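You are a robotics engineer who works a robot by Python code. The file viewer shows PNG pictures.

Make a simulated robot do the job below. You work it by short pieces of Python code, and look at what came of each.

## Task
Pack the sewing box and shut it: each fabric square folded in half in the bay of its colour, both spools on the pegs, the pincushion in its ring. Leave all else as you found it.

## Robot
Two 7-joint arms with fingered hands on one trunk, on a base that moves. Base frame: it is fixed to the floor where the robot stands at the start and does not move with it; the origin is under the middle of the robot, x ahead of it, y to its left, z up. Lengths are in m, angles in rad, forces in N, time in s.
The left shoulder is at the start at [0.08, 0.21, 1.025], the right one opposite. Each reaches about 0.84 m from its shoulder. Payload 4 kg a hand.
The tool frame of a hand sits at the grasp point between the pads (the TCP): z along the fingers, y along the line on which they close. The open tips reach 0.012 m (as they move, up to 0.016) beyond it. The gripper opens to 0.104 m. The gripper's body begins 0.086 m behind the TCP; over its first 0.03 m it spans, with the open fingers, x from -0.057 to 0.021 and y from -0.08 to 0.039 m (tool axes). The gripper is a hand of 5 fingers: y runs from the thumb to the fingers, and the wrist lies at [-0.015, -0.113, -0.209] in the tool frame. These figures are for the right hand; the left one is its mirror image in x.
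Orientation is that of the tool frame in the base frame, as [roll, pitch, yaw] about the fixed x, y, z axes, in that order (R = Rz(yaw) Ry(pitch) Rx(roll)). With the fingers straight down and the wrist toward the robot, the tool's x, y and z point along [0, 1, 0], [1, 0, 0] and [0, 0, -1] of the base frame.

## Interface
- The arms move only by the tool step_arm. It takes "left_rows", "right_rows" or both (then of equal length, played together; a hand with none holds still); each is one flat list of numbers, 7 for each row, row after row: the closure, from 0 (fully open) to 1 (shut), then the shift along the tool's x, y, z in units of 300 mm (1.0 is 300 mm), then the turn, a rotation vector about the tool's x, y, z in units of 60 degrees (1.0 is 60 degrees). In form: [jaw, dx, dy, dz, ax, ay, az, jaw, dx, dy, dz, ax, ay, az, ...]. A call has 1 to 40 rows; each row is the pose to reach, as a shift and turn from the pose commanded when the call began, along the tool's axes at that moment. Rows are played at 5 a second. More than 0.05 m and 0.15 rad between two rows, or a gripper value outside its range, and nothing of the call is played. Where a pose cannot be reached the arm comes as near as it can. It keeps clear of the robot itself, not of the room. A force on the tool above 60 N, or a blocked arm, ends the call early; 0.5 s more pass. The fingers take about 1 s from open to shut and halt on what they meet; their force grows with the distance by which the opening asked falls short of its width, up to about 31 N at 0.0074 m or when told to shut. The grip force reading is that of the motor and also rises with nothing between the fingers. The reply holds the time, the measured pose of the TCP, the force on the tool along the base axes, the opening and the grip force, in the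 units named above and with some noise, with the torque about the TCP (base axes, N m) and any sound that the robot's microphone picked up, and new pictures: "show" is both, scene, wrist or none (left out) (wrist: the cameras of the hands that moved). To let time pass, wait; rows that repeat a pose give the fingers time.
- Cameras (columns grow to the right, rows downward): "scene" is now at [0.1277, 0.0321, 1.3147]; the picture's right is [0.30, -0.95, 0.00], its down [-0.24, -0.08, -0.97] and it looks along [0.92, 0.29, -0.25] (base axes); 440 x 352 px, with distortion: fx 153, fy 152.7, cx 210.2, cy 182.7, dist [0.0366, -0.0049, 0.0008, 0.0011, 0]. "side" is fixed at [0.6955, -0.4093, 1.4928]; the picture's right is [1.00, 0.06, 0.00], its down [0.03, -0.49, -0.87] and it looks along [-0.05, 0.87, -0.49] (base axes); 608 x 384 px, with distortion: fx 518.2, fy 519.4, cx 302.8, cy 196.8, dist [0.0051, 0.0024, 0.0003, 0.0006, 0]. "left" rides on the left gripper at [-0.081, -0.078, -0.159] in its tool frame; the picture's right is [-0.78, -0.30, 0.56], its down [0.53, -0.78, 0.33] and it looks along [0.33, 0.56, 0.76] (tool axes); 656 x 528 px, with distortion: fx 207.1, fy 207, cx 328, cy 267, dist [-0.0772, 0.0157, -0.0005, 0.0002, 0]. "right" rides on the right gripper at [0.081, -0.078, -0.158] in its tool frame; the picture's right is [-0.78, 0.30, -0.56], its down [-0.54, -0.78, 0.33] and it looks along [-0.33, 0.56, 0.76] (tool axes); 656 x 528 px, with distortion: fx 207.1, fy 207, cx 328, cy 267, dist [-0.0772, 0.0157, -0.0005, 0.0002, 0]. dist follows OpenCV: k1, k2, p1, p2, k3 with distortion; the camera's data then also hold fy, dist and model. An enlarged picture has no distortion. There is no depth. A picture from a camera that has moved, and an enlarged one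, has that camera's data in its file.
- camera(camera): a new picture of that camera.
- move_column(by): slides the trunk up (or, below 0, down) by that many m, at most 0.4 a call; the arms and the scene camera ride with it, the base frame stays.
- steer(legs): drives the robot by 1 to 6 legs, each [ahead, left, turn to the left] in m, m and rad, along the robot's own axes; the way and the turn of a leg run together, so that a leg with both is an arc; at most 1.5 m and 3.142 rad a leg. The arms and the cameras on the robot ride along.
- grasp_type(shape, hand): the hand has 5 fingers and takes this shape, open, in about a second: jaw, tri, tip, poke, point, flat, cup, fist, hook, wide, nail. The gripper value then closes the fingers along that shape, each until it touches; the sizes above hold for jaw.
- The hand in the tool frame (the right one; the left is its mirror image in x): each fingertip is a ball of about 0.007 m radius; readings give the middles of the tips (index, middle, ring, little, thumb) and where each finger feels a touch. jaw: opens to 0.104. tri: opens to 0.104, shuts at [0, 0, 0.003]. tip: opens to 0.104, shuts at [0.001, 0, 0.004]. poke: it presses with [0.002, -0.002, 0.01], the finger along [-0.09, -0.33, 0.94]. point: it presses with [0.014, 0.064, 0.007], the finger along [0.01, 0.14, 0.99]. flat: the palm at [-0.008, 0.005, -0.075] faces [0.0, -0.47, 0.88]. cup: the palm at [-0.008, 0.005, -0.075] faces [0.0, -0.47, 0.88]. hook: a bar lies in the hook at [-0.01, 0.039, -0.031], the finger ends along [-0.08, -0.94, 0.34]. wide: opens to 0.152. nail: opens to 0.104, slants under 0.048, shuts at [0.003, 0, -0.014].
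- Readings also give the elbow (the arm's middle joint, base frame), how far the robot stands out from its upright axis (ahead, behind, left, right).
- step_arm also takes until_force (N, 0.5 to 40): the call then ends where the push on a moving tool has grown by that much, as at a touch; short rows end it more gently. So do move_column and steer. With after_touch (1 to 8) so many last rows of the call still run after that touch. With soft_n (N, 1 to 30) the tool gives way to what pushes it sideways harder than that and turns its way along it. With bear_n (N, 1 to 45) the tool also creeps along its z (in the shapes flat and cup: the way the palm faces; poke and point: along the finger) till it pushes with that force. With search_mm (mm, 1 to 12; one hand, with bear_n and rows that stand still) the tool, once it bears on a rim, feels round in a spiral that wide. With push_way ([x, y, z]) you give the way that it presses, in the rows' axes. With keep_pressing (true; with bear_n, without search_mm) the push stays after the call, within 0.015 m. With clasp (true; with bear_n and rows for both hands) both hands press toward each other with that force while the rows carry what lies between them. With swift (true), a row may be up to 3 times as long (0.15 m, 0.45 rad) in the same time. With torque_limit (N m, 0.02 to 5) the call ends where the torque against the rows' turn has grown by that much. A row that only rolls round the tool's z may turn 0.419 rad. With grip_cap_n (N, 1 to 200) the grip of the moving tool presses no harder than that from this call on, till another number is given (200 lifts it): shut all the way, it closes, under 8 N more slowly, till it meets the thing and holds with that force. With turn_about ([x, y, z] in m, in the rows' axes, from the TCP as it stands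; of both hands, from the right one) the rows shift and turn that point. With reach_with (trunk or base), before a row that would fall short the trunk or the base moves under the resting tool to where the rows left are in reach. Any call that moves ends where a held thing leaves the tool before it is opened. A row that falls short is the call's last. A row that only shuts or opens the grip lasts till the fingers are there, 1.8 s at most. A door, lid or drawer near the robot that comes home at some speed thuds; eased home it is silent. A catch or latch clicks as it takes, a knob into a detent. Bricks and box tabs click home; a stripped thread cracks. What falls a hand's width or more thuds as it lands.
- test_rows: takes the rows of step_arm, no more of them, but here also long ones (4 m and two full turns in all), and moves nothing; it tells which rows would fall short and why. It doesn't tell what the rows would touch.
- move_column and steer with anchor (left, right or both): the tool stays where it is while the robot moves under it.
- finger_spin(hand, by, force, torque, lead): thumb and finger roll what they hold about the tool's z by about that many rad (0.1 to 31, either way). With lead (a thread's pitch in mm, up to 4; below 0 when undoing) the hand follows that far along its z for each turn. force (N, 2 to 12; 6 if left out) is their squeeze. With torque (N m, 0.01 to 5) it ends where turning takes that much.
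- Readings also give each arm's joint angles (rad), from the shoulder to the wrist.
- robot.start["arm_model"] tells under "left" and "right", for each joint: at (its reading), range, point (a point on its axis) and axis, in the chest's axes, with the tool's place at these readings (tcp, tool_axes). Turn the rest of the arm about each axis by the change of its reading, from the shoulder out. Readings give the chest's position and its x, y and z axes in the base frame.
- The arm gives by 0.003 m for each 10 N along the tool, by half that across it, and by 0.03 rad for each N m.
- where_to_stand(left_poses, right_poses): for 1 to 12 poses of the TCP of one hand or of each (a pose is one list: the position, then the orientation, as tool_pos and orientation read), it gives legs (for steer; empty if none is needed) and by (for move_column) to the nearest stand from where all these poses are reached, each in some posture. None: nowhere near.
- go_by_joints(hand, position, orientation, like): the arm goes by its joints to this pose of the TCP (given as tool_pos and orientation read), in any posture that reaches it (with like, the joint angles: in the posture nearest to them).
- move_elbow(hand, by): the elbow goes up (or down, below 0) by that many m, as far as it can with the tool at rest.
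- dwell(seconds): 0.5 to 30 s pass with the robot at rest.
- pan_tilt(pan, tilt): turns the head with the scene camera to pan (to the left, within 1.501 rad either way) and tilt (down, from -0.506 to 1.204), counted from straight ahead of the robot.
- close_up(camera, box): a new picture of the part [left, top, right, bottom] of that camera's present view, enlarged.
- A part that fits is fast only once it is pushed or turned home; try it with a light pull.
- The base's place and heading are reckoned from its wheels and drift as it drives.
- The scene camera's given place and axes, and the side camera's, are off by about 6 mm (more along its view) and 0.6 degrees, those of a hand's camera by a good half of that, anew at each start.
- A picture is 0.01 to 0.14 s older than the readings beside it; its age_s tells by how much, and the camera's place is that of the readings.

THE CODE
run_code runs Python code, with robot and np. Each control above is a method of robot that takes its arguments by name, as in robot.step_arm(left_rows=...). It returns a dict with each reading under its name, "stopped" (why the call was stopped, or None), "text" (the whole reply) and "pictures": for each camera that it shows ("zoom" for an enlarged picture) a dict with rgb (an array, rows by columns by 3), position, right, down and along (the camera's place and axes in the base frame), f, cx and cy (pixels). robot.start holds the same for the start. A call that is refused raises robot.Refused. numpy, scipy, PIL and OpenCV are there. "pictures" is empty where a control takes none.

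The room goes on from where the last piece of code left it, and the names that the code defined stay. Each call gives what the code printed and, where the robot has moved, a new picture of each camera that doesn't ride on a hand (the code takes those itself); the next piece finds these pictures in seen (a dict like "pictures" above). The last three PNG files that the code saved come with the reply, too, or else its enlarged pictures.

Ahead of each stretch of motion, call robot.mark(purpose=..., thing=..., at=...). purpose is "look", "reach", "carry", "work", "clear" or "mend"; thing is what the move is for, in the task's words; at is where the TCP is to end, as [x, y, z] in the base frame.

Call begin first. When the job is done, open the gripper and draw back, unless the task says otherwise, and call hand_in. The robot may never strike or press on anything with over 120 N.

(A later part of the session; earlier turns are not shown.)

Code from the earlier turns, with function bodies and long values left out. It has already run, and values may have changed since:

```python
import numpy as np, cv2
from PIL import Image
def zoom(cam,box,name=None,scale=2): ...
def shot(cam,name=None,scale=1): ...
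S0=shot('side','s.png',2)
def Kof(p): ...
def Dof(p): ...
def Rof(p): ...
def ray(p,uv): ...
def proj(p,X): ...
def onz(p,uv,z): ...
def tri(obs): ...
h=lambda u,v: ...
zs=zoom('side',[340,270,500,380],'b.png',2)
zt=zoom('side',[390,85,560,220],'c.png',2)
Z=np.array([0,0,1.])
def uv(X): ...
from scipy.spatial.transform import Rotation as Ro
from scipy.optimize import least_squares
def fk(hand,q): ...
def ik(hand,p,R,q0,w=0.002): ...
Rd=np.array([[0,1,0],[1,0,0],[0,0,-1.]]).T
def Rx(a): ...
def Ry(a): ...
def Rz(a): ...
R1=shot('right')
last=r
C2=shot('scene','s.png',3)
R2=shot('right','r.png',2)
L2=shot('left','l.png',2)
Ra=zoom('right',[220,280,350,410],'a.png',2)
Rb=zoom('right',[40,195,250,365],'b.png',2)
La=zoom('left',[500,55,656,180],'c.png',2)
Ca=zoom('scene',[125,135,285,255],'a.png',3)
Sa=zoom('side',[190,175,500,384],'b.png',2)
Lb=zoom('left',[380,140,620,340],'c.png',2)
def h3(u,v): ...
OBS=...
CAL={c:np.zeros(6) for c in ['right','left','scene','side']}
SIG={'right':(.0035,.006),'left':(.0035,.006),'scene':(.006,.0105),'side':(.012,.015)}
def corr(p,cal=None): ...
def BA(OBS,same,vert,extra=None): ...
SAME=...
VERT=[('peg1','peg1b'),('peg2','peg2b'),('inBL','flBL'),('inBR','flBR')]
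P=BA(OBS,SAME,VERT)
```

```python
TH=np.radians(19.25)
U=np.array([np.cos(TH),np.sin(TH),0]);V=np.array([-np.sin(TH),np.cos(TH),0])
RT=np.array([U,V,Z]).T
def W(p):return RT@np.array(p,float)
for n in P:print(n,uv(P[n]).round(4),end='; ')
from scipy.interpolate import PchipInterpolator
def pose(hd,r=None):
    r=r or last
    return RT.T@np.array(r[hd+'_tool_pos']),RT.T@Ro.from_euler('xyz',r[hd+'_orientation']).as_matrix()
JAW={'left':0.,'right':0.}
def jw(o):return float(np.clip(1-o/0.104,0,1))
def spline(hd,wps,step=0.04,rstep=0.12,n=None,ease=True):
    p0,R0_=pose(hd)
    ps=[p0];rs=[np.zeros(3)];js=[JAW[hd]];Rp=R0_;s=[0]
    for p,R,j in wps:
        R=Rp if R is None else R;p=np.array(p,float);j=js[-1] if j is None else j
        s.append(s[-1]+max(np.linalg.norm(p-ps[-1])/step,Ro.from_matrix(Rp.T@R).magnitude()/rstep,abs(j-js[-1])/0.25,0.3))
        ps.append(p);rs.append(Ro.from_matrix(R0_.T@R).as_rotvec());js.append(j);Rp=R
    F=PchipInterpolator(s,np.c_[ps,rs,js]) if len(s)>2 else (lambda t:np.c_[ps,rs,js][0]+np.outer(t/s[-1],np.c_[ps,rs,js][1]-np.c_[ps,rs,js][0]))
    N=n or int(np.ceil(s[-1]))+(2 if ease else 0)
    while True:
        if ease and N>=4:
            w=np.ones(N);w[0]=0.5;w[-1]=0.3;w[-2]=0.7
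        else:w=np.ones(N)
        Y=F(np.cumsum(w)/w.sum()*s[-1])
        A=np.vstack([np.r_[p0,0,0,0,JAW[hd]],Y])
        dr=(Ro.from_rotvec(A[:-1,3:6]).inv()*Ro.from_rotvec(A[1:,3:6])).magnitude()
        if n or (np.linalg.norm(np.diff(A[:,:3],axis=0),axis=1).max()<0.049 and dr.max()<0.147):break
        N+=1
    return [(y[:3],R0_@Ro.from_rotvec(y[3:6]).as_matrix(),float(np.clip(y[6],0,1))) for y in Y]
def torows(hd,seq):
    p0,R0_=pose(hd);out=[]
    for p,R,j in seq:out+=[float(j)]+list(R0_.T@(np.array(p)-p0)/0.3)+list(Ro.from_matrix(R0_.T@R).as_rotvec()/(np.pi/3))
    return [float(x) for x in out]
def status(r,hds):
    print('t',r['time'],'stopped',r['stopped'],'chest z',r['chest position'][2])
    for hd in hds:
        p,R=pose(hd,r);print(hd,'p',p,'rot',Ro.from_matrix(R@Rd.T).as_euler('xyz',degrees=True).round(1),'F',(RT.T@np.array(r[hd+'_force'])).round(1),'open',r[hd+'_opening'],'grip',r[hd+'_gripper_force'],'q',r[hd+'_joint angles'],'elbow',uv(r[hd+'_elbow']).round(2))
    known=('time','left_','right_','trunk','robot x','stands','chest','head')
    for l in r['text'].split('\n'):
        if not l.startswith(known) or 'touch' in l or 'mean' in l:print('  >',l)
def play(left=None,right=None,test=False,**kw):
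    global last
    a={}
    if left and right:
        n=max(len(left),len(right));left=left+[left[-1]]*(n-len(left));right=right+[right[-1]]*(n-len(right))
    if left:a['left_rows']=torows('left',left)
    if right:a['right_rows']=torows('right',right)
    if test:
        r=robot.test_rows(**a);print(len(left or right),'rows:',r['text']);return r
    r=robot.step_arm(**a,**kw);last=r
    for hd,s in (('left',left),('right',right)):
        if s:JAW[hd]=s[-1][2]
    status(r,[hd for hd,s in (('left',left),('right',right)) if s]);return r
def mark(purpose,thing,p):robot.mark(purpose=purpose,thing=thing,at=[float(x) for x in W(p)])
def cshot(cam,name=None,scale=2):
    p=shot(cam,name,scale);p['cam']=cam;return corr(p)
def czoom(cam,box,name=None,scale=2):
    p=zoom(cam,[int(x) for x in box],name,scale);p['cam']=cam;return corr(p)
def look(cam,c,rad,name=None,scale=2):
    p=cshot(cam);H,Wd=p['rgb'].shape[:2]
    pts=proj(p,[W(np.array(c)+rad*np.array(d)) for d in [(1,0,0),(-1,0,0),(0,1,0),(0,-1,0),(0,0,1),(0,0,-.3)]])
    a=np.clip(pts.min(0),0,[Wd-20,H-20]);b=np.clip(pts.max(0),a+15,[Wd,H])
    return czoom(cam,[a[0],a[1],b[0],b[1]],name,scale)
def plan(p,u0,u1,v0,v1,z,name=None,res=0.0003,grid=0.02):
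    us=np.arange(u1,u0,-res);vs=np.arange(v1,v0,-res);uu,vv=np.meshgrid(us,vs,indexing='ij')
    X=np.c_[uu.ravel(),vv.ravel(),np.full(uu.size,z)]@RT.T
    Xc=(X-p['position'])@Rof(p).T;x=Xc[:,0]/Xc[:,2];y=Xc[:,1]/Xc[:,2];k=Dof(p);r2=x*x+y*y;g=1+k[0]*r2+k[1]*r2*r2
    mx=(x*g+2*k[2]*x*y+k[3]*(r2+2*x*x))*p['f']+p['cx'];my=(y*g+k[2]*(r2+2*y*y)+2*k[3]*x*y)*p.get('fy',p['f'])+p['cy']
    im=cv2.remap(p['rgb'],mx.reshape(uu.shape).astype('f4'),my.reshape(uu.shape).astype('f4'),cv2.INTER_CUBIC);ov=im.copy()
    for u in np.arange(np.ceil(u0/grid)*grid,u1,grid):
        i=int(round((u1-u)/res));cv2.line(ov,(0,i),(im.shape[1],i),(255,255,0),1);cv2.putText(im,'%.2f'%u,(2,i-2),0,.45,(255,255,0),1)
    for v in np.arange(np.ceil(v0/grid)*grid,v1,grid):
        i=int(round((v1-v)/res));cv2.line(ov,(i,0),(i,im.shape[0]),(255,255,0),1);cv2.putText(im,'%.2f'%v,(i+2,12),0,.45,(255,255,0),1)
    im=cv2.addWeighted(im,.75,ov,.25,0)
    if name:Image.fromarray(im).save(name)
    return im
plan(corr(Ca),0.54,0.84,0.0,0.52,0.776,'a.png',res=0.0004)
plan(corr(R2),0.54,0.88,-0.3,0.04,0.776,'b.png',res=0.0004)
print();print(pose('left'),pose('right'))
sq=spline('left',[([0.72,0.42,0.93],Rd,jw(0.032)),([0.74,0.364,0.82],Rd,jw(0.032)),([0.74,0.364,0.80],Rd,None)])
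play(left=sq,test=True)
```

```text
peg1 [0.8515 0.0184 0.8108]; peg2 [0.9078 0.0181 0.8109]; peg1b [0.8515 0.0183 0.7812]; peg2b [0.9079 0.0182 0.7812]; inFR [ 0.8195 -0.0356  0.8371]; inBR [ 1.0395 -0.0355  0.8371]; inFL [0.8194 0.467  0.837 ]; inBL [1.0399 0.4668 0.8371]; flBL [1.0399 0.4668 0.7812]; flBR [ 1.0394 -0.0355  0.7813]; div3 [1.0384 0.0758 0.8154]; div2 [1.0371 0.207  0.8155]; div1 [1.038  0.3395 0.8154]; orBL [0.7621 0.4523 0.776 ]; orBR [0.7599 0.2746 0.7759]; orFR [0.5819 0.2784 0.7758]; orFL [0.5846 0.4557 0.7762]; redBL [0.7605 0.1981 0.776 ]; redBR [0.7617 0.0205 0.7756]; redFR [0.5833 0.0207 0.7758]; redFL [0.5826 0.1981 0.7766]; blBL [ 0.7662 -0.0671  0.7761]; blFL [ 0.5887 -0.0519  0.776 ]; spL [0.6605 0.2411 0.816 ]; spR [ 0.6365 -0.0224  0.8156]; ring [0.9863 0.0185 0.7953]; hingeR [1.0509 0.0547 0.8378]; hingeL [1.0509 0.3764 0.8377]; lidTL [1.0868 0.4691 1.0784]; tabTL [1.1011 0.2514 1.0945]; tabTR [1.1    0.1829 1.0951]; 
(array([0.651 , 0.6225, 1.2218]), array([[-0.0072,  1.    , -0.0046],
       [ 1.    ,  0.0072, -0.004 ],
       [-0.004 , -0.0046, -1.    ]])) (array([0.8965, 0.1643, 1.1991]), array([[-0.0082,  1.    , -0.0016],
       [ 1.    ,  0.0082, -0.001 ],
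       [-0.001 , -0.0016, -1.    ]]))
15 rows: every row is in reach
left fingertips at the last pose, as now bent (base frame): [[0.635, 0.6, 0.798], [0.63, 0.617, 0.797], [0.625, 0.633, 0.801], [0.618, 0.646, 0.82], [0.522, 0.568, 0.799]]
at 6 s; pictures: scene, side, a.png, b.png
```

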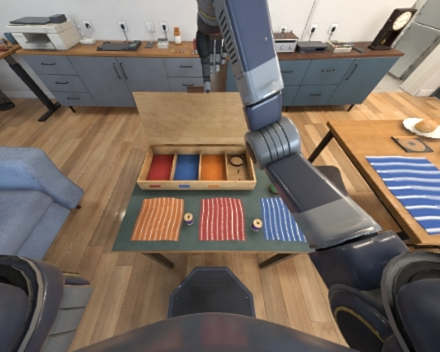

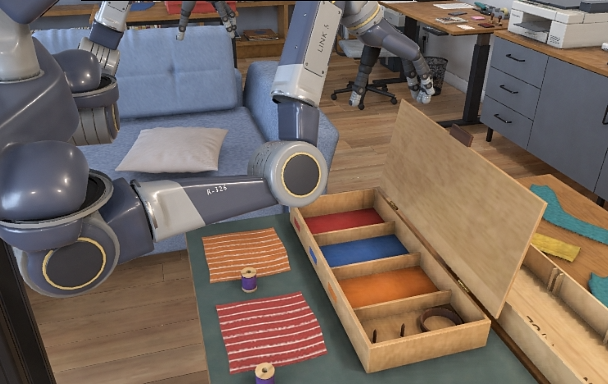

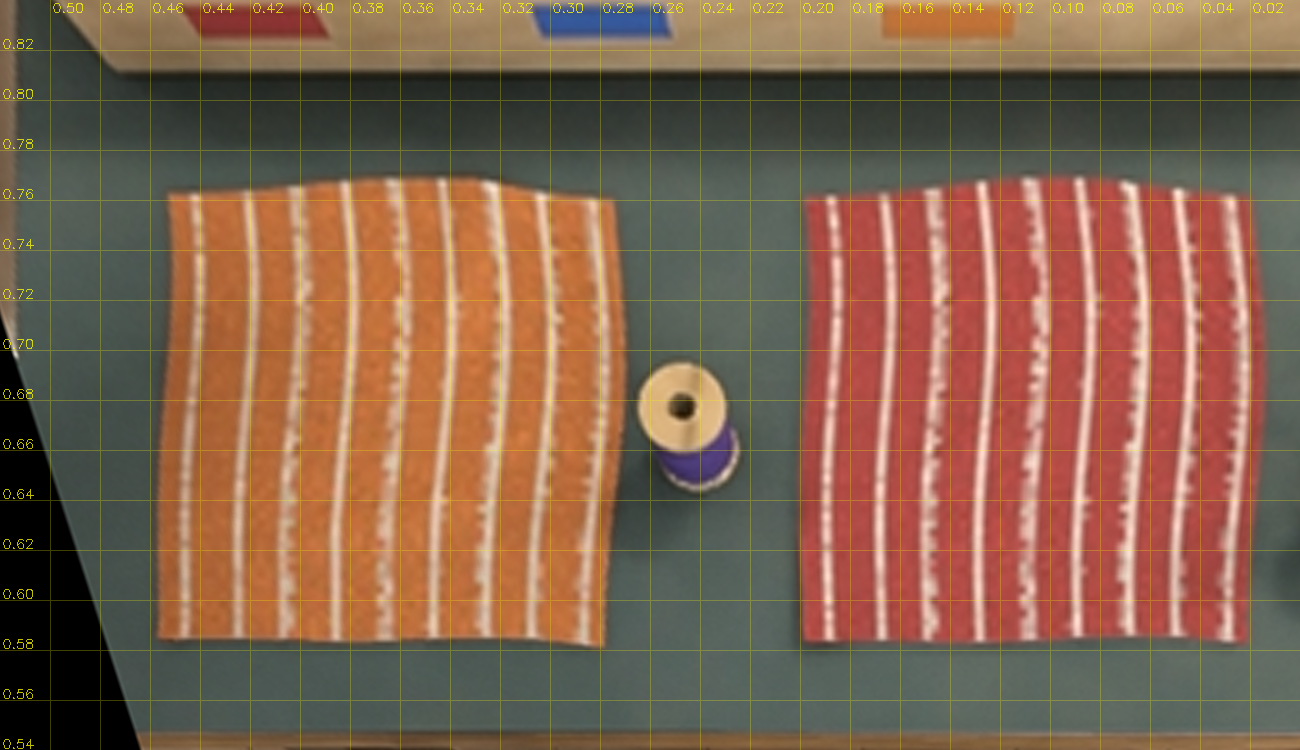

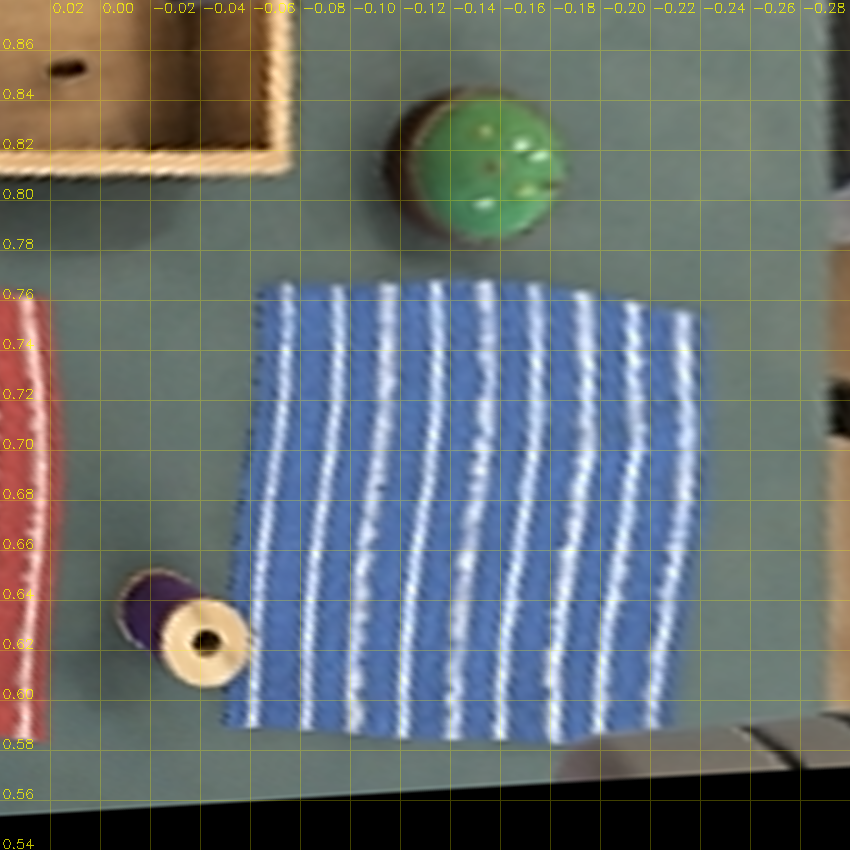

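```python
mark('reach','orange fabric square',[0.738,0.363,0.79])
sq=spline('left',[([0.715,0.42,0.93],Rd,jw(0.032)),([0.737,0.365,0.83],Rd,None),([0.738,0.363,0.797],Rd,None)])
r=play(left=sq);print(r['left_fingertips'])
a=look('side',[0.74,0.36,0.80],0.11,'a.png');b=look('left',[0.74,0.36,0.79],0.09,'b.png',1);c=look('right',[0.72,0.36,0.79],0.12,'c.png',1)
```

```text
t 10.0 stopped None chest z 1.1438
left p [0.7364 0.3628 0.7998] rot [-0.1 -0.2  0. ] F [-0.3  0.2  0.4] open 0.0335 grip 0.0 q [1.344, 0.881, -1.847, 2.084, 0.377, -1.239, 0.834] elbow [0.42 0.6  0.96]
  > left joints allow a turn about the tool's z of: [3.84, -1.047]
[[-0.006, 0.0228, 0.0041], [0.0108, 0.0222, 0.0034], [0.027, 0.024, 0.0001], [0.0431, 0.0259, -0.0118], [-0.0003, -0.0241, 0.0018]]
at 10 s; pictures: scene, side, a.png, b.png, c.png
```

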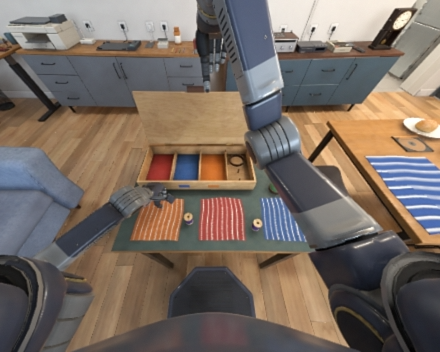

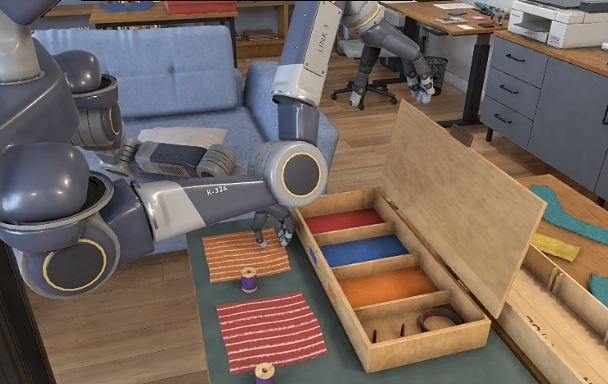

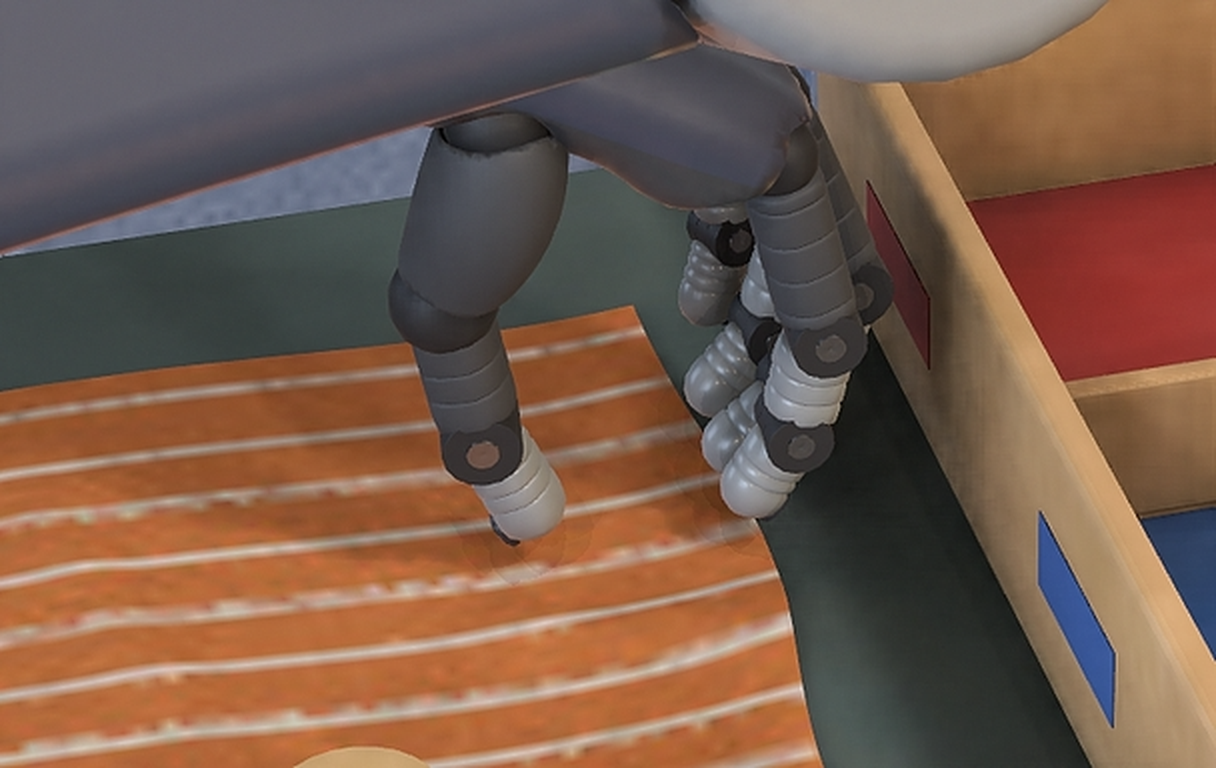

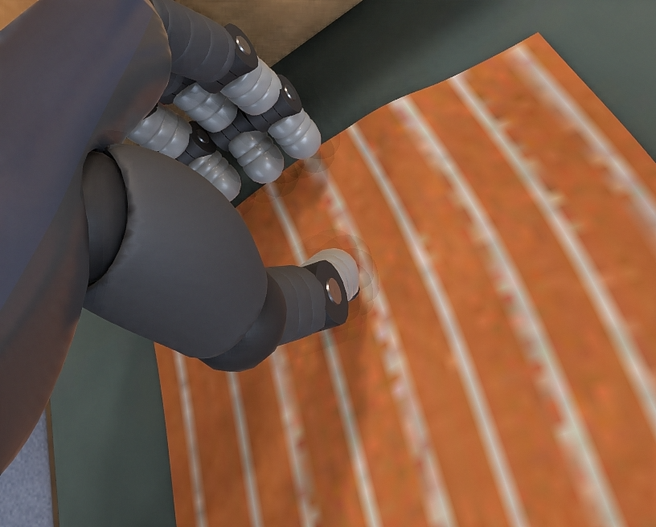

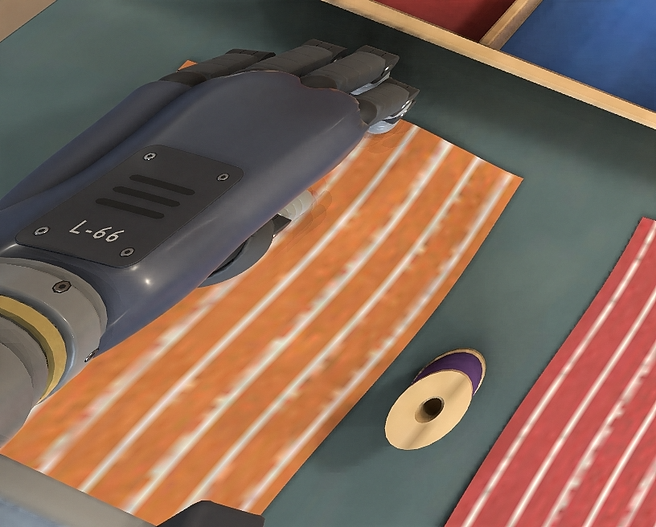

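```python
mark('reach','orange fabric square',[0.738,0.363,0.786])
Rp=Ry(-2.5)@Rd
r=play(left=[([0.738,0.363,0.796],Rp,JAW['left'])]*6,bear_n=4);print(r['left_fingertips'])
p,R=pose('left')
r=play(left=[(p,R,j) for j in (0.78,0.86,0.94,1,1,1)],bear_n=4);print(r['left_fingertips'])
a=look('side',[0.72,0.36,0.80],0.11,'a.png');b=look('left',[0.74,0.36,0.79],0.09,'b.png',1);c=look('right',[0.70,0.36,0.79],0.13,'c.png',1)
```

```text
t 11.5 stopped None chest z 1.1438
left p [0.7378 0.363  0.7937] rot [ 0.  -2.3 -0.2] F [-1.2 -1.   4.2] open 0.032 grip 0.0 q [1.379, 0.862, -1.899, 2.08, 0.307, -1.19, 0.845] elbow [0.41 0.6  0.95]
  > left_mean force: [-0.5, -0.16, 4.07]
  > right_mean force: [0.05, -0.04, -0.2]
  > left joints allow a turn about the tool's z of: [3.84, -1.047]
[[-0.006, 0.0228, 0.0041], [0.0108, 0.0222, 0.0034], [0.027, 0.024, 0.0001], [0.0431, 0.0259, -0.0118], [-0.0004, -0.0233, 0.0029]]
t 14.3 stopped stopped in row 4 (left hand): the held thing left the tool; the commanded pose is now the measured one chest z 1.1445
left p [0.7366 0.3622 0.7917] rot [ 0.1 -2.5 -0.2] F [-1.2 -0.9  3.4] open 0.0 grip 0.0 q [1.384, 0.859, -1.906, 2.079, 0.3, -1.185, 0.846] elbow [0.41 0.59 0.95]
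  > left_mean force: [0.13, 0.32, 1.64]
  > right_mean force: [-0.02, -0.17, 0.07]
  > left joints allow a turn about the tool's z of: [3.84, -1.047]
  > stopped in row 4 (left hand): the held thing left the tool; the commanded pose is now the measured one
[[-0.0072, 0.0074, 0.0033], [0.0119, 0.0024, 0.0044], [0.0259, 0.0013, -0.0003], [0.0434, 0.0019, -0.0122], [0.0012, 0.0072, -0.0014]]
at 17 s; pictures: scene, side, a.png, b.png, c.png
```

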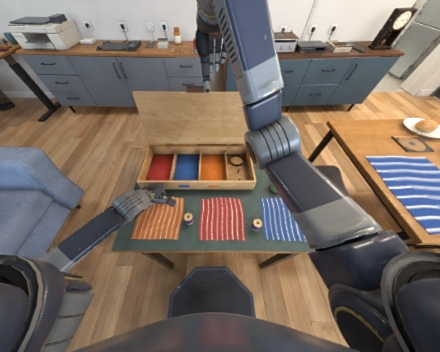

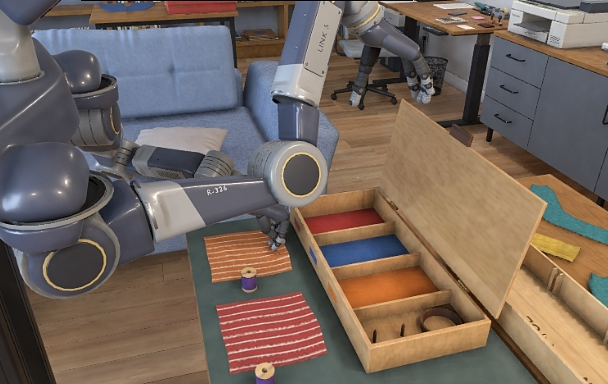

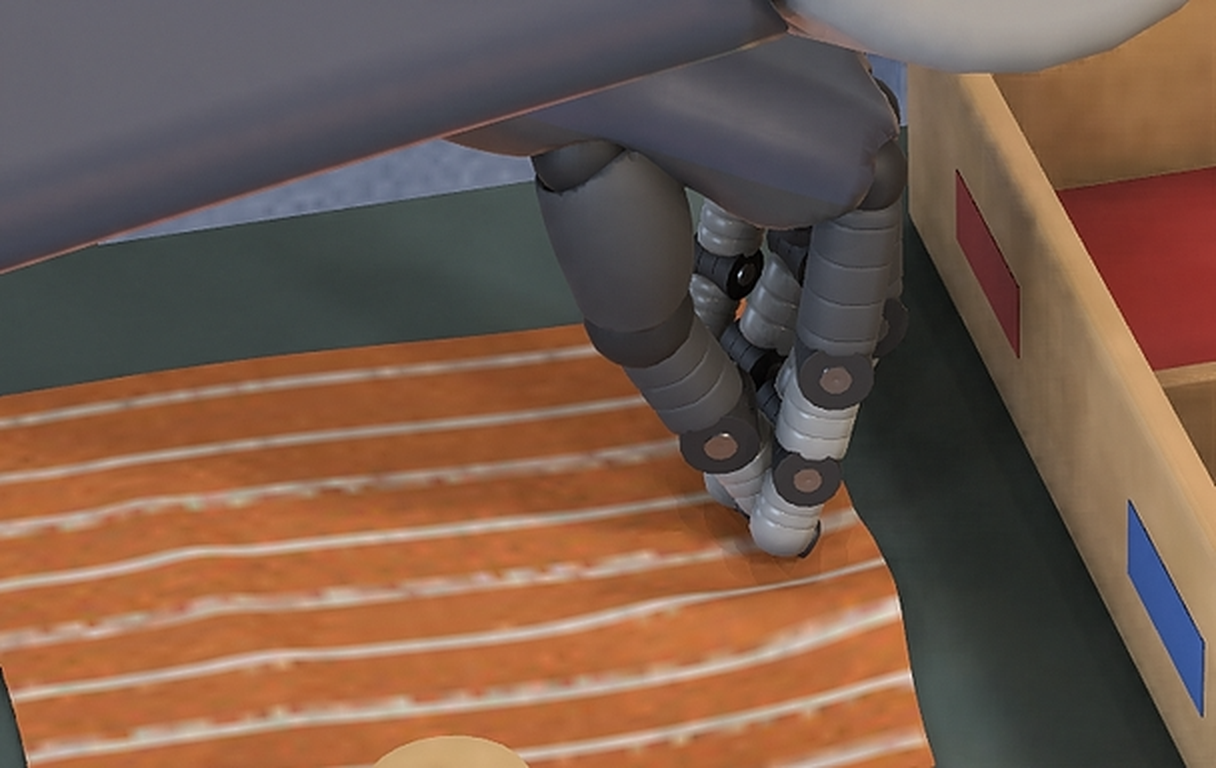

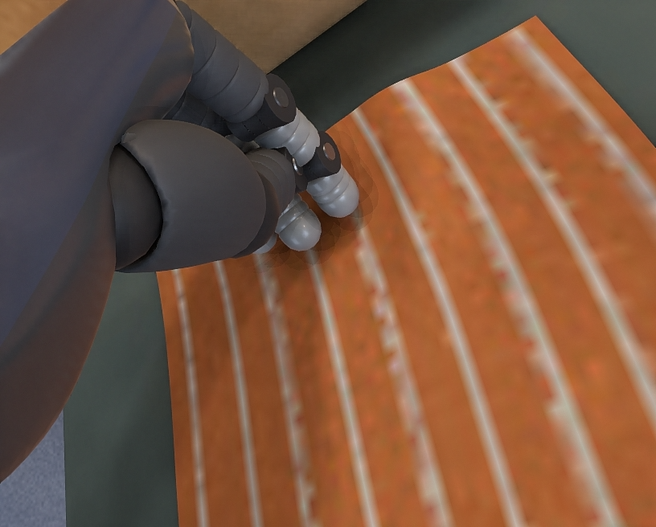

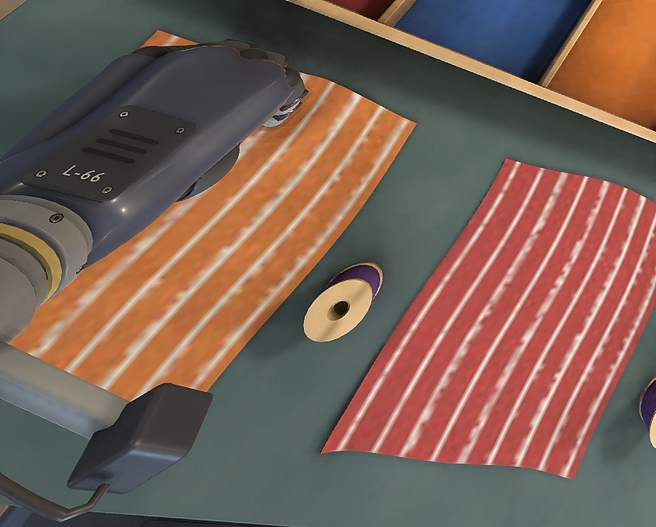

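```python
print(last['text']);print([k for k in last.keys()])
def tips(hd,r=None):
    r=r or last;p,R=pose(hd,r);return np.array(r[hd+'_fingertips'])@R.T+p
print(tips('left'))
a=look('side',[0.745,0.36,0.79],0.045);b=look('left',[0.745,0.36,0.79],0.04)
def drawtips(z,hd,name,scale=2):
    im=cv2.resize(z['rgb'],None,fx=scale,fy=scale,interpolation=cv2.INTER_CUBIC)
    for t in tips(hd):
        c=proj(z,W(t))[0];d=(W(t)-z['position'])@z['along']
        cv2.circle(im,(int((c[0]+.5)*scale),int((c[1]+.5)*scale)),int(0.007*z['f']/d*scale),(0,255,0),1)
    Image.fromarray(im).save(name)
drawtips(a,'left','a.png');drawtips(b,'left','b.png')
c=czoom('scene',[125,185,205,250]);plan(c,0.55,0.83,0.22,0.5,0.776,'c.png',res=0.0004)
```

```text
time: 14.3
left_tool_pos: [0.576, 0.5848, 0.7917]
left_orientation: [3.098, -0.001, 1.904]
left_force: [-0.8, -1.2, 3.4]
left_mean force: [0.13, 0.32, 1.64]
left_moment: [0.02, -0.01, 0.0]
left_opening: 0.0
left_gripper_force: 0.0
left_shape: jaw
left_fingertips: [[-0.0072, 0.0074, 0.0033], [0.0119, 0.0024, 0.0044], [0.0259, 0.0013, -0.0003], [0.0434, 0.0019, -0.0122], [0.0012, 0.0072, -0.0014]]
left_joint angles: [1.384, 0.859, -1.906, 2.079, 0.3, -1.185, 0.846]
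left_elbow: [0.1923, 0.6966, 0.9514]
right_tool_pos: [0.7938, 0.4498, 1.2004]
right_orientation: [-3.14, 0.001, 1.915]
right_force: [-0.7, 0.0, -1.2]
right_mean force: [-0.02, -0.17, 0.07]
right_moment: [0.01, 0.0, 0.02]
right_opening: 0.1036
right_gripper_force: 0.1
right_shape: jaw
right_fingertips: [[0.0063, 0.0587, 0.003], [-0.0113, 0.0588, 0.004], [-0.0285, 0.0591, 0.0006], [-0.0432, 0.0568, -0.0183], [0.0, -0.0587, 0.002]]
right_joint angles: [-0.291, 1.669, -0.349, 0.958, 0.141, -2.002, 0.466]
right_elbow: [0.6314, 0.25, 1.1541]
left joints allow a turn about the tool's z of: [3.84, -1.047]
trunk travel left (down, up): [-0.519, 0.321]
robot x, y, heading: [0.241, 0.2482, 0.344]
stands out: [0.663, 0.27, 0.518, 0.29]
chest position: [0.2441, 0.2474, 1.1445]
chest axes: [[0.9419, 0.3358, -0.002], [-0.3358, 0.9419, -0.0007], [0.0016, 0.0013, 1.0]]
head pan, tilt: [-0.002, 0.948]
stopped in row 4 (left hand): the held thing left the tool; the commanded pose is now the measured one
['stopped', 'text', 'time', 'left_tool_pos', 'left_orientation', 'left_force', 'left_mean force', 'left_moment', 'left_opening', 'left_gripper_force', 'left_shape', 'left_fingertips', 'left_joint angles', 'left_elbow', 'right_tool_pos', 'right_orientation', 'right_force', 'right_mean force', 'right_moment', 'right_opening', 'right_gripper_force', 'right_shape', 'right_fingertips', 'right_joint angles', 'right_elbow', "left joints allow a turn about the tool's z of", 'trunk travel left (down, up)', 'robot x, y, heading', 'stands out', 'chest position', 'chest axes', 'head pan, tilt', 'stopped in row 4 (left hand)', 'pictures']
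[[0.7441 0.355  0.7887]
 [0.7392 0.3741 0.7874]
 [0.738  0.3881 0.7921]
 [0.7381 0.4056 0.804 ]
 [0.7437 0.3634 0.7934]]
at 21 s; pictures: a.png, b.png, c.png
```

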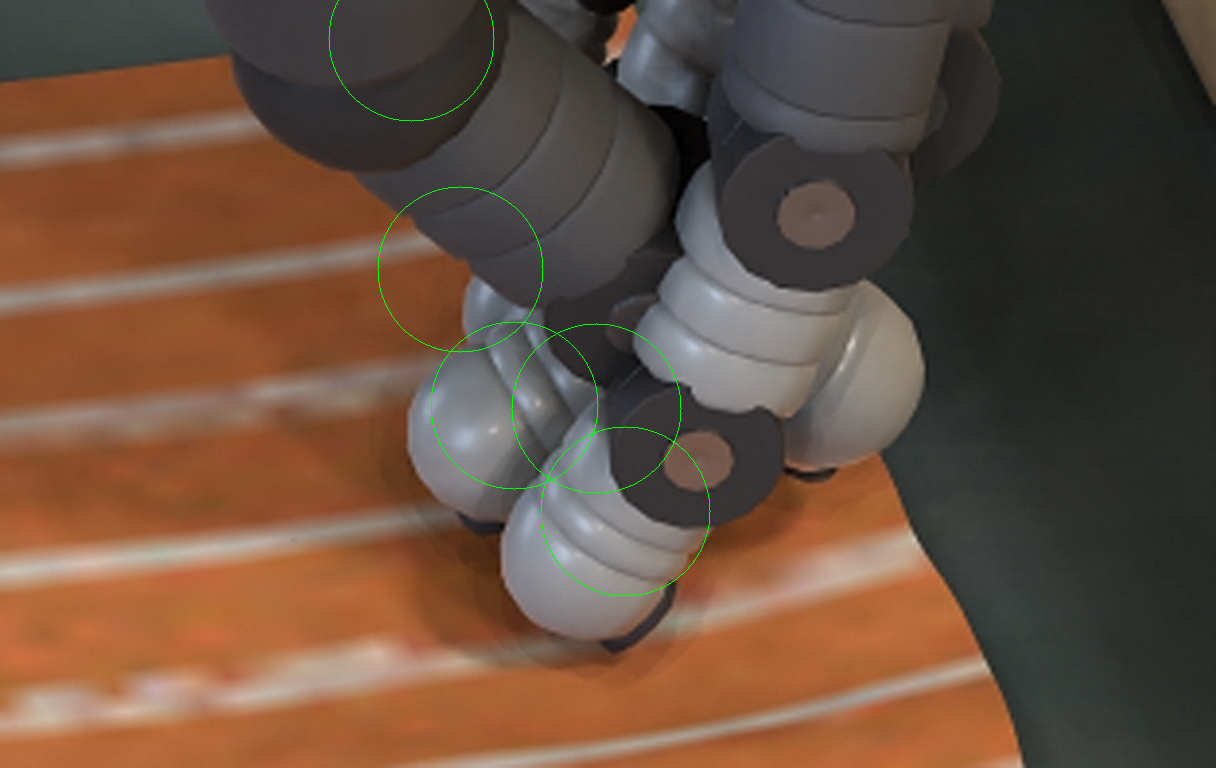

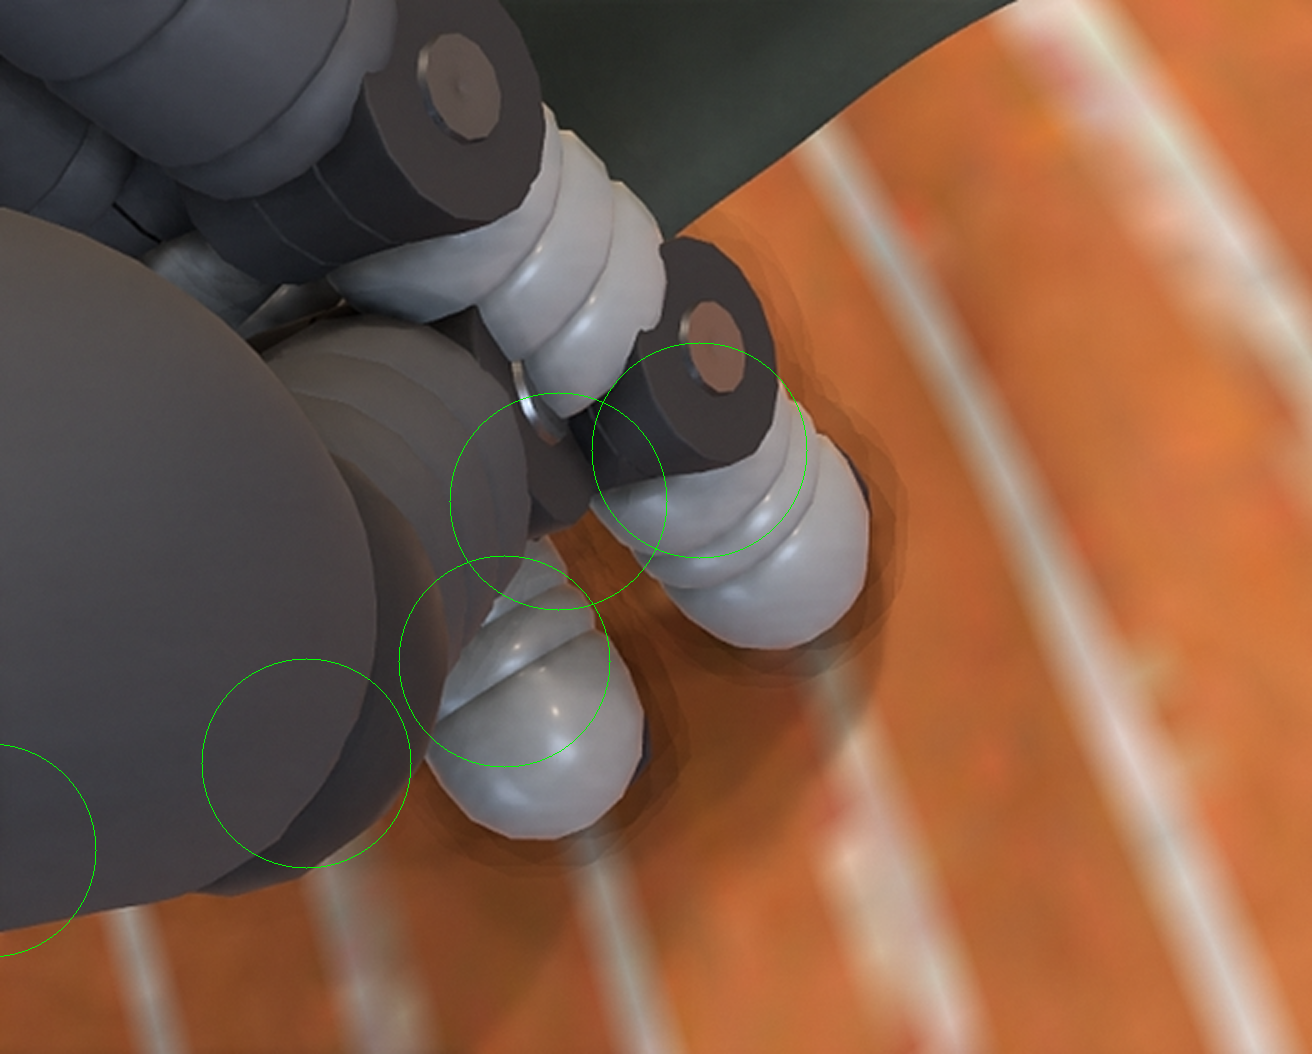

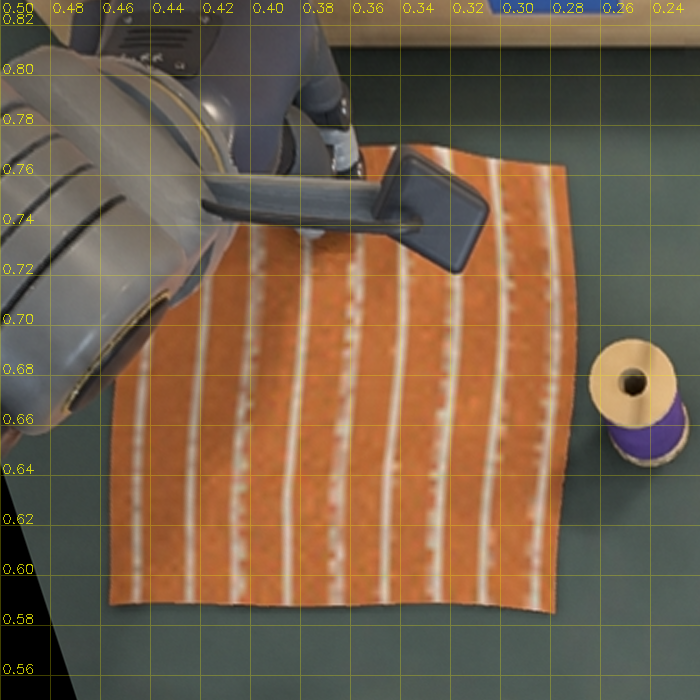

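```python
JAW['left']=1.0
mark('mend','orange fabric square',[0.680,0.365,0.79])
Rp=Ry(-1.0)@Rd
sq=spline('left',[([0.735,0.362,0.806],Rp,0.9),([0.70,0.364,0.812],Rp,jw(0.05)),([0.680,0.365,0.800],Rp,jw(0.066))],step=0.025)
r=play(left=sq,grip_cap_n=8);print(r['left_fingertips'])
mark('reach','orange fabric square',[0.680,0.365,0.79])
r=play(left=[([0.680,0.365,0.797],Rp,JAW['left'])]*5,bear_n=6);print(tips('left'))
p,R=pose('left')
r=play(left=[(p,R,jw(o)) for o in (0.058,0.05,0.042)],bear_n=6);print(tips('left'))
a=look('side',[0.68,0.36,0.80],0.11,'a.png');b=look('left',[0.68,0.36,0.79],0.10,'b.png',1);c=look('right',[0.68,0.36,0.79],0.13,'c.png',1)
```

```text
t 22.6 stopped None chest z 1.1444
left p [0.6823 0.3652 0.8004] rot [ 0.2 -1.4  0.1] F [0.7 1.5 1.1] open 0.0099 grip 0.0 q [1.59, 0.897, -2.093, 2.257, 0.246, -1.208, 0.874] elbow [0.37 0.6  0.96]
  > left joints allow a turn about the tool's z of: [0.873, -1.047]
[[-0.0064, -0.0002, -0.0023], [0.0096, -0.007, -0.0093], [0.028, 0.0361, 0.001], [0.0427, 0.0388, -0.012], [0.0007, 0.0191, -0.0126]]
t 24.3 stopped None chest z 1.1445
left p [0.6803 0.3662 0.7875] rot [ 0.2 -1.2  0.1] F [-0.2  0.5  4.4] open 0.0116 grip 0.0 q [1.609, 0.887, -2.143, 2.229, 0.208, -1.171, 0.885] elbow [0.36 0.6  0.97]
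  > left_mean force: [-0.11, -0.35, 1.65]
  > right_mean force: [0.15, -0.02, 0.05]
  > left joints allow a turn about the tool's z of: [0.873, -1.92]
[[0.68   0.3598 0.7898]
 [0.6741 0.3766 0.7984]
 [0.7208 0.3936 0.7881]
 [0.7217 0.4088 0.8015]
 [0.6991 0.3669 0.8005]]
t 27.5 stopped None chest z 1.1444
left p [0.681  0.3648 0.7898] rot [-0.2 -1.2 -0.2] F [ 2.7 -0.4  4.3] open 0.0408 grip 5.9 q [1.604, 0.892, -2.124, 2.238, 0.227, -1.18, 0.878] elbow [0.36 0.6  0.97]
  > left_mean force: [-0.13, -0.44, 5.24]
  > right_mean force: [0.18, 0.05, 0.04]
  > left joints allow a turn about the tool's z of: [0.873, -1.047]
[[0.7111 0.3588 0.786 ]
 [0.7118 0.3755 0.7857]
 [0.7096 0.3914 0.7903]
 [0.7106 0.4067 0.8037]
 [0.6631 0.3638 0.7889]]
at 28 s; pictures: scene, side, a.png, b.png, c.png
```

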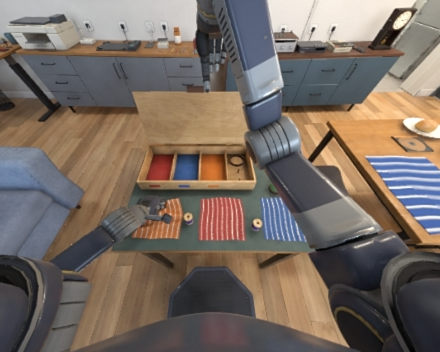

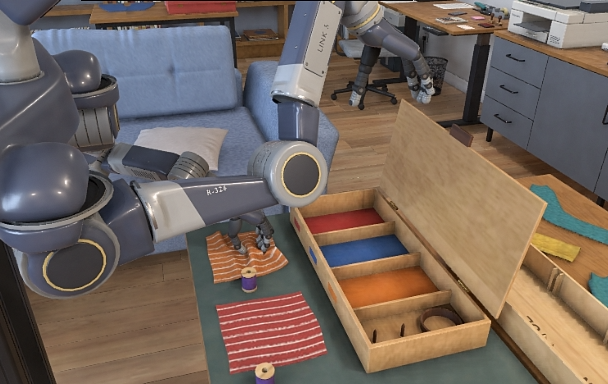

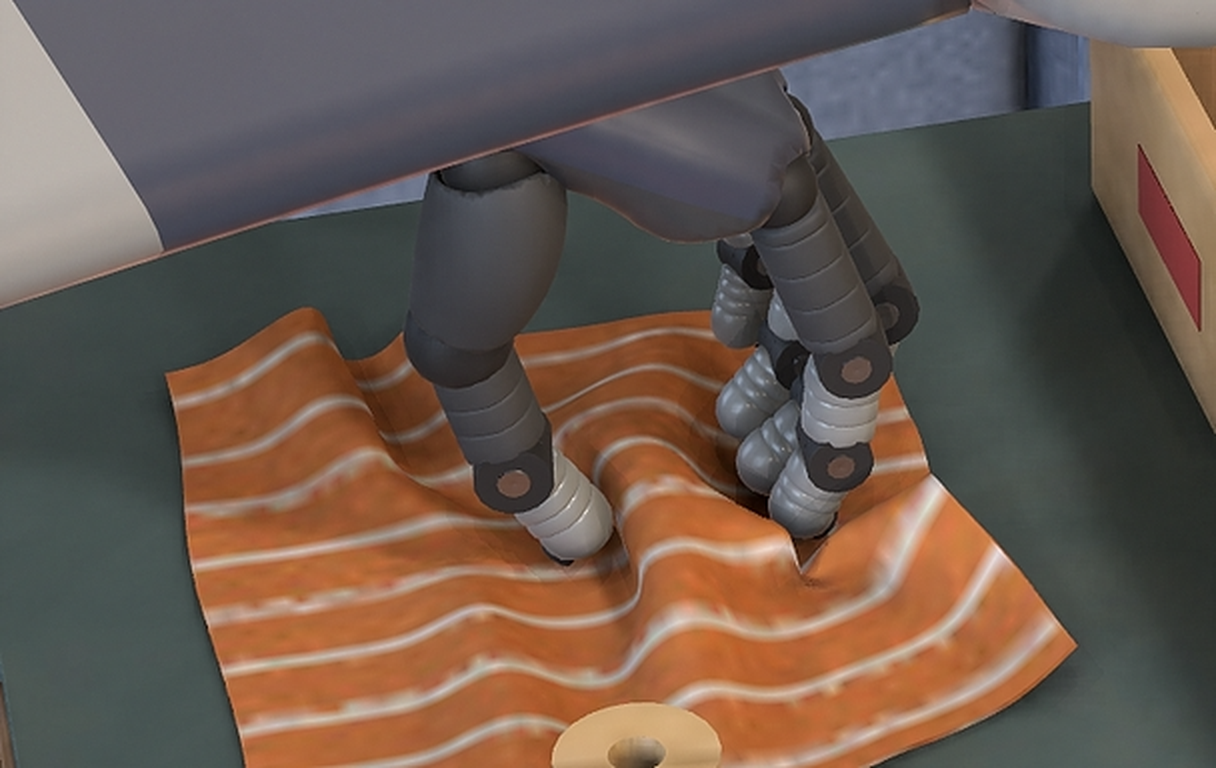

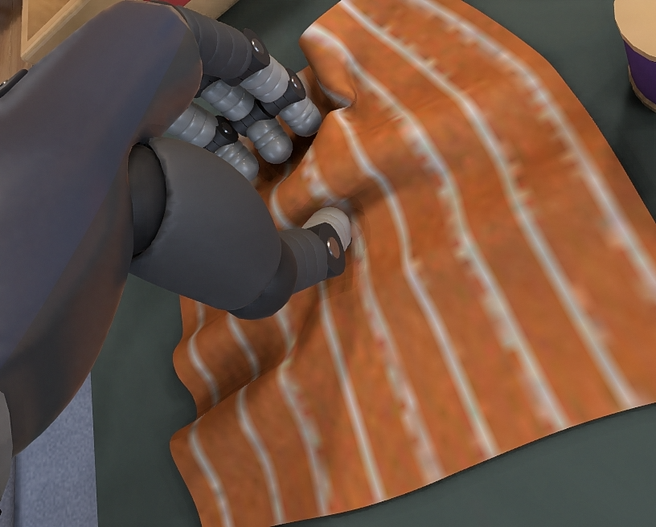

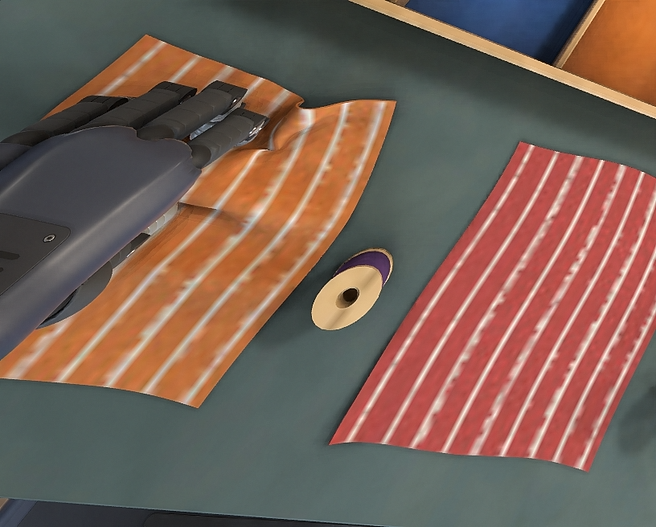

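```python
print(last['text'])
c=czoom('scene',[125,185,205,250]);plan(c,0.55,0.83,0.22,0.5,0.777,'a.png',res=0.0004)
c=look('side',[0.68,0.36,0.78],0.15);plan(c,0.55,0.83,0.22,0.5,0.777,'b.png',res=0.0004)
c=cshot('left');plan(c,0.55,0.83,0.22,0.5,0.777,'c.png',res=0.0004)
```

```text
time: 27.5
left_tool_pos: [0.5227, 0.5689, 0.7898]
left_orientation: [3.12, 0.003, 1.904]
left_force: [2.7, 0.5, 4.3]
left_mean force: [-0.13, -0.44, 5.24]
left_moment: [0.02, -0.11, 0.01]
left_opening: 0.0408
left_gripper_force: 5.9
left_shape: jaw
left_fingertips: [[-0.0059, 0.03, 0.0045], [0.0108, 0.0306, 0.0047], [0.0267, 0.0285, 0.0], [0.042, 0.0297, -0.0134], [-0.001, -0.0179, 0.0005]]
left_joint angles: [1.604, 0.892, -2.124, 2.238, 0.227, -1.18, 0.878]
left_elbow: [0.1432, 0.69, 0.9657]
right_tool_pos: [0.7935, 0.4511, 1.1993]
right_orientation: [-3.14, 0.001, 1.913]
right_force: [-0.3, 0.0, 0.8]
right_mean force: [0.18, 0.05, 0.04]
right_moment: [0.02, 0.01, 0.0]
right_opening: 0.1036
right_gripper_force: 0.1
right_shape: jaw
right_fingertips: [[0.0063, 0.0587, 0.003], [-0.0113, 0.0588, 0.004], [-0.0285, 0.0591, 0.0006], [-0.0432, 0.0568, -0.0183], [0.0, -0.0587, 0.002]]
right_joint angles: [-0.291, 1.669, -0.349, 0.956, 0.141, -2.0, 0.466]
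right_elbow: [0.6314, 0.25, 1.1541]
left joints allow a turn about the tool's z of: [0.873, -1.047]
trunk travel left (down, up): [-0.519, 0.321]
robot x, y, heading: [0.241, 0.2483, 0.344]
stands out: [0.664, 0.27, 0.526, 0.289]
chest position: [0.2445, 0.2477, 1.1444]
chest axes: [[0.942, 0.3356, -0.0023], [-0.3356, 0.942, -0.0008], [0.0019, 0.0016, 1.0]]
head pan, tilt: [-0.002, 0.948]
at 28 s; pictures: a.png, b.png, c.png
```

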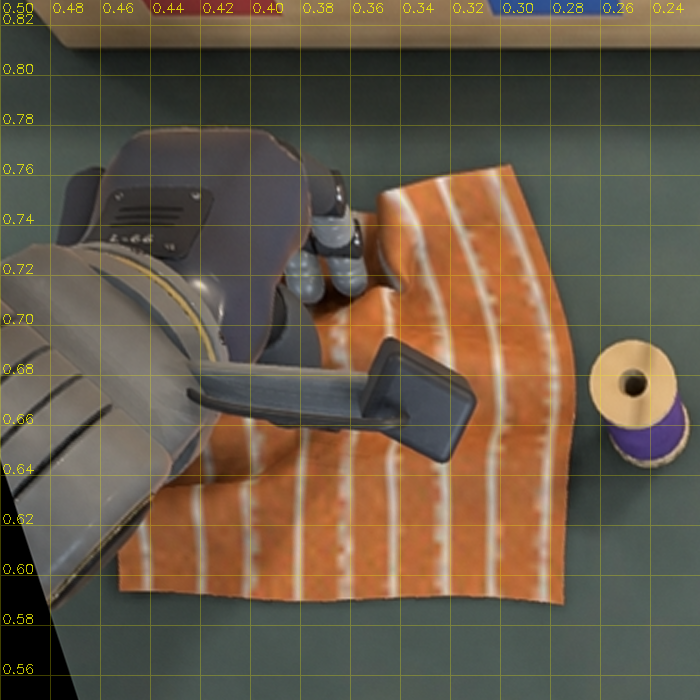

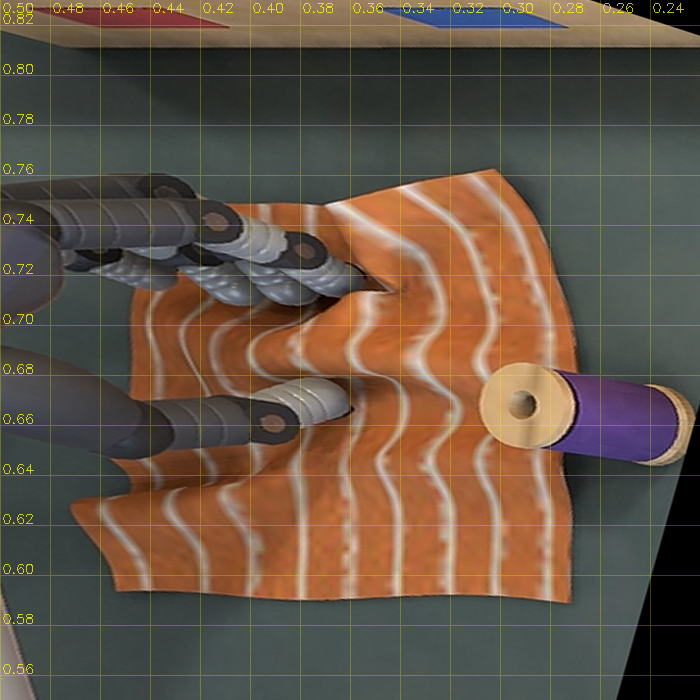

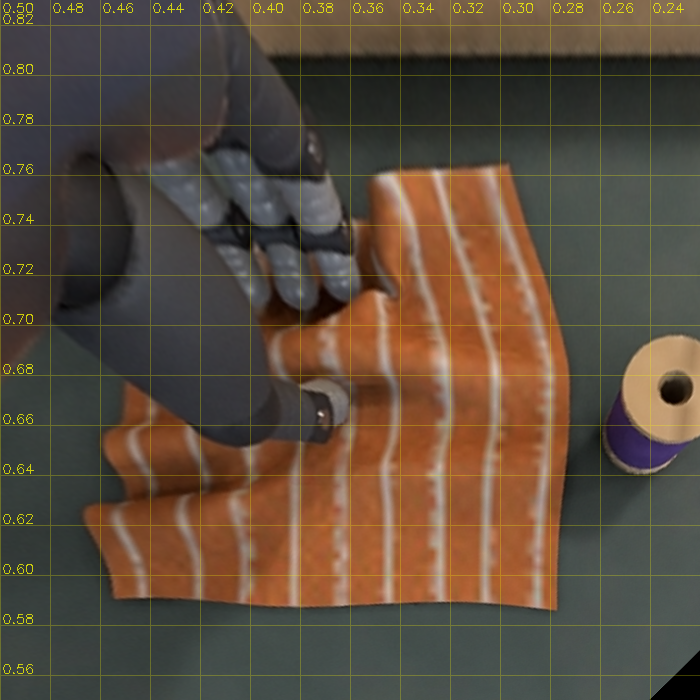

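```python
mark('mend','orange fabric square',[0.700,0.365,0.79])
p,R=pose('left')
sq=[(p+np.array([d,0,0]),R,jw(o)) for d,o in ((0.005,0.047),(0.010,0.053),(0.015,0.058),(0.019,0.062),(0.019,0.062))]
r=play(left=sq,bear_n=4);print(tips('left'))
a=look('side',[0.68,0.36,0.80],0.11,'a.png');c=cshot('left');plan(c,0.55,0.83,0.22,0.5,0.777,'c.png',res=0.0004)
```

```text
t 29.2 stopped None chest z 1.1445
left p [0.6985 0.365  0.7919] rot [-0.1 -0.6  0.1] F [ 0.5 -0.5  7. ] open 0.0641 grip 8.0 q [1.525, 0.874, -2.032, 2.185, 0.281, -1.203, 0.852] elbow [0.38 0.6  0.96]
  > left joints allow a turn about the tool's z of: [0.873, -1.047]
[[0.7336 0.3597 0.7886]
 [0.7368 0.3756 0.7895]
 [0.7345 0.3922 0.7926]
 [0.7346 0.4081 0.8043]
 [0.6552 0.3645 0.7884]]
at 30 s; pictures: scene, side, a.png, c.png
```

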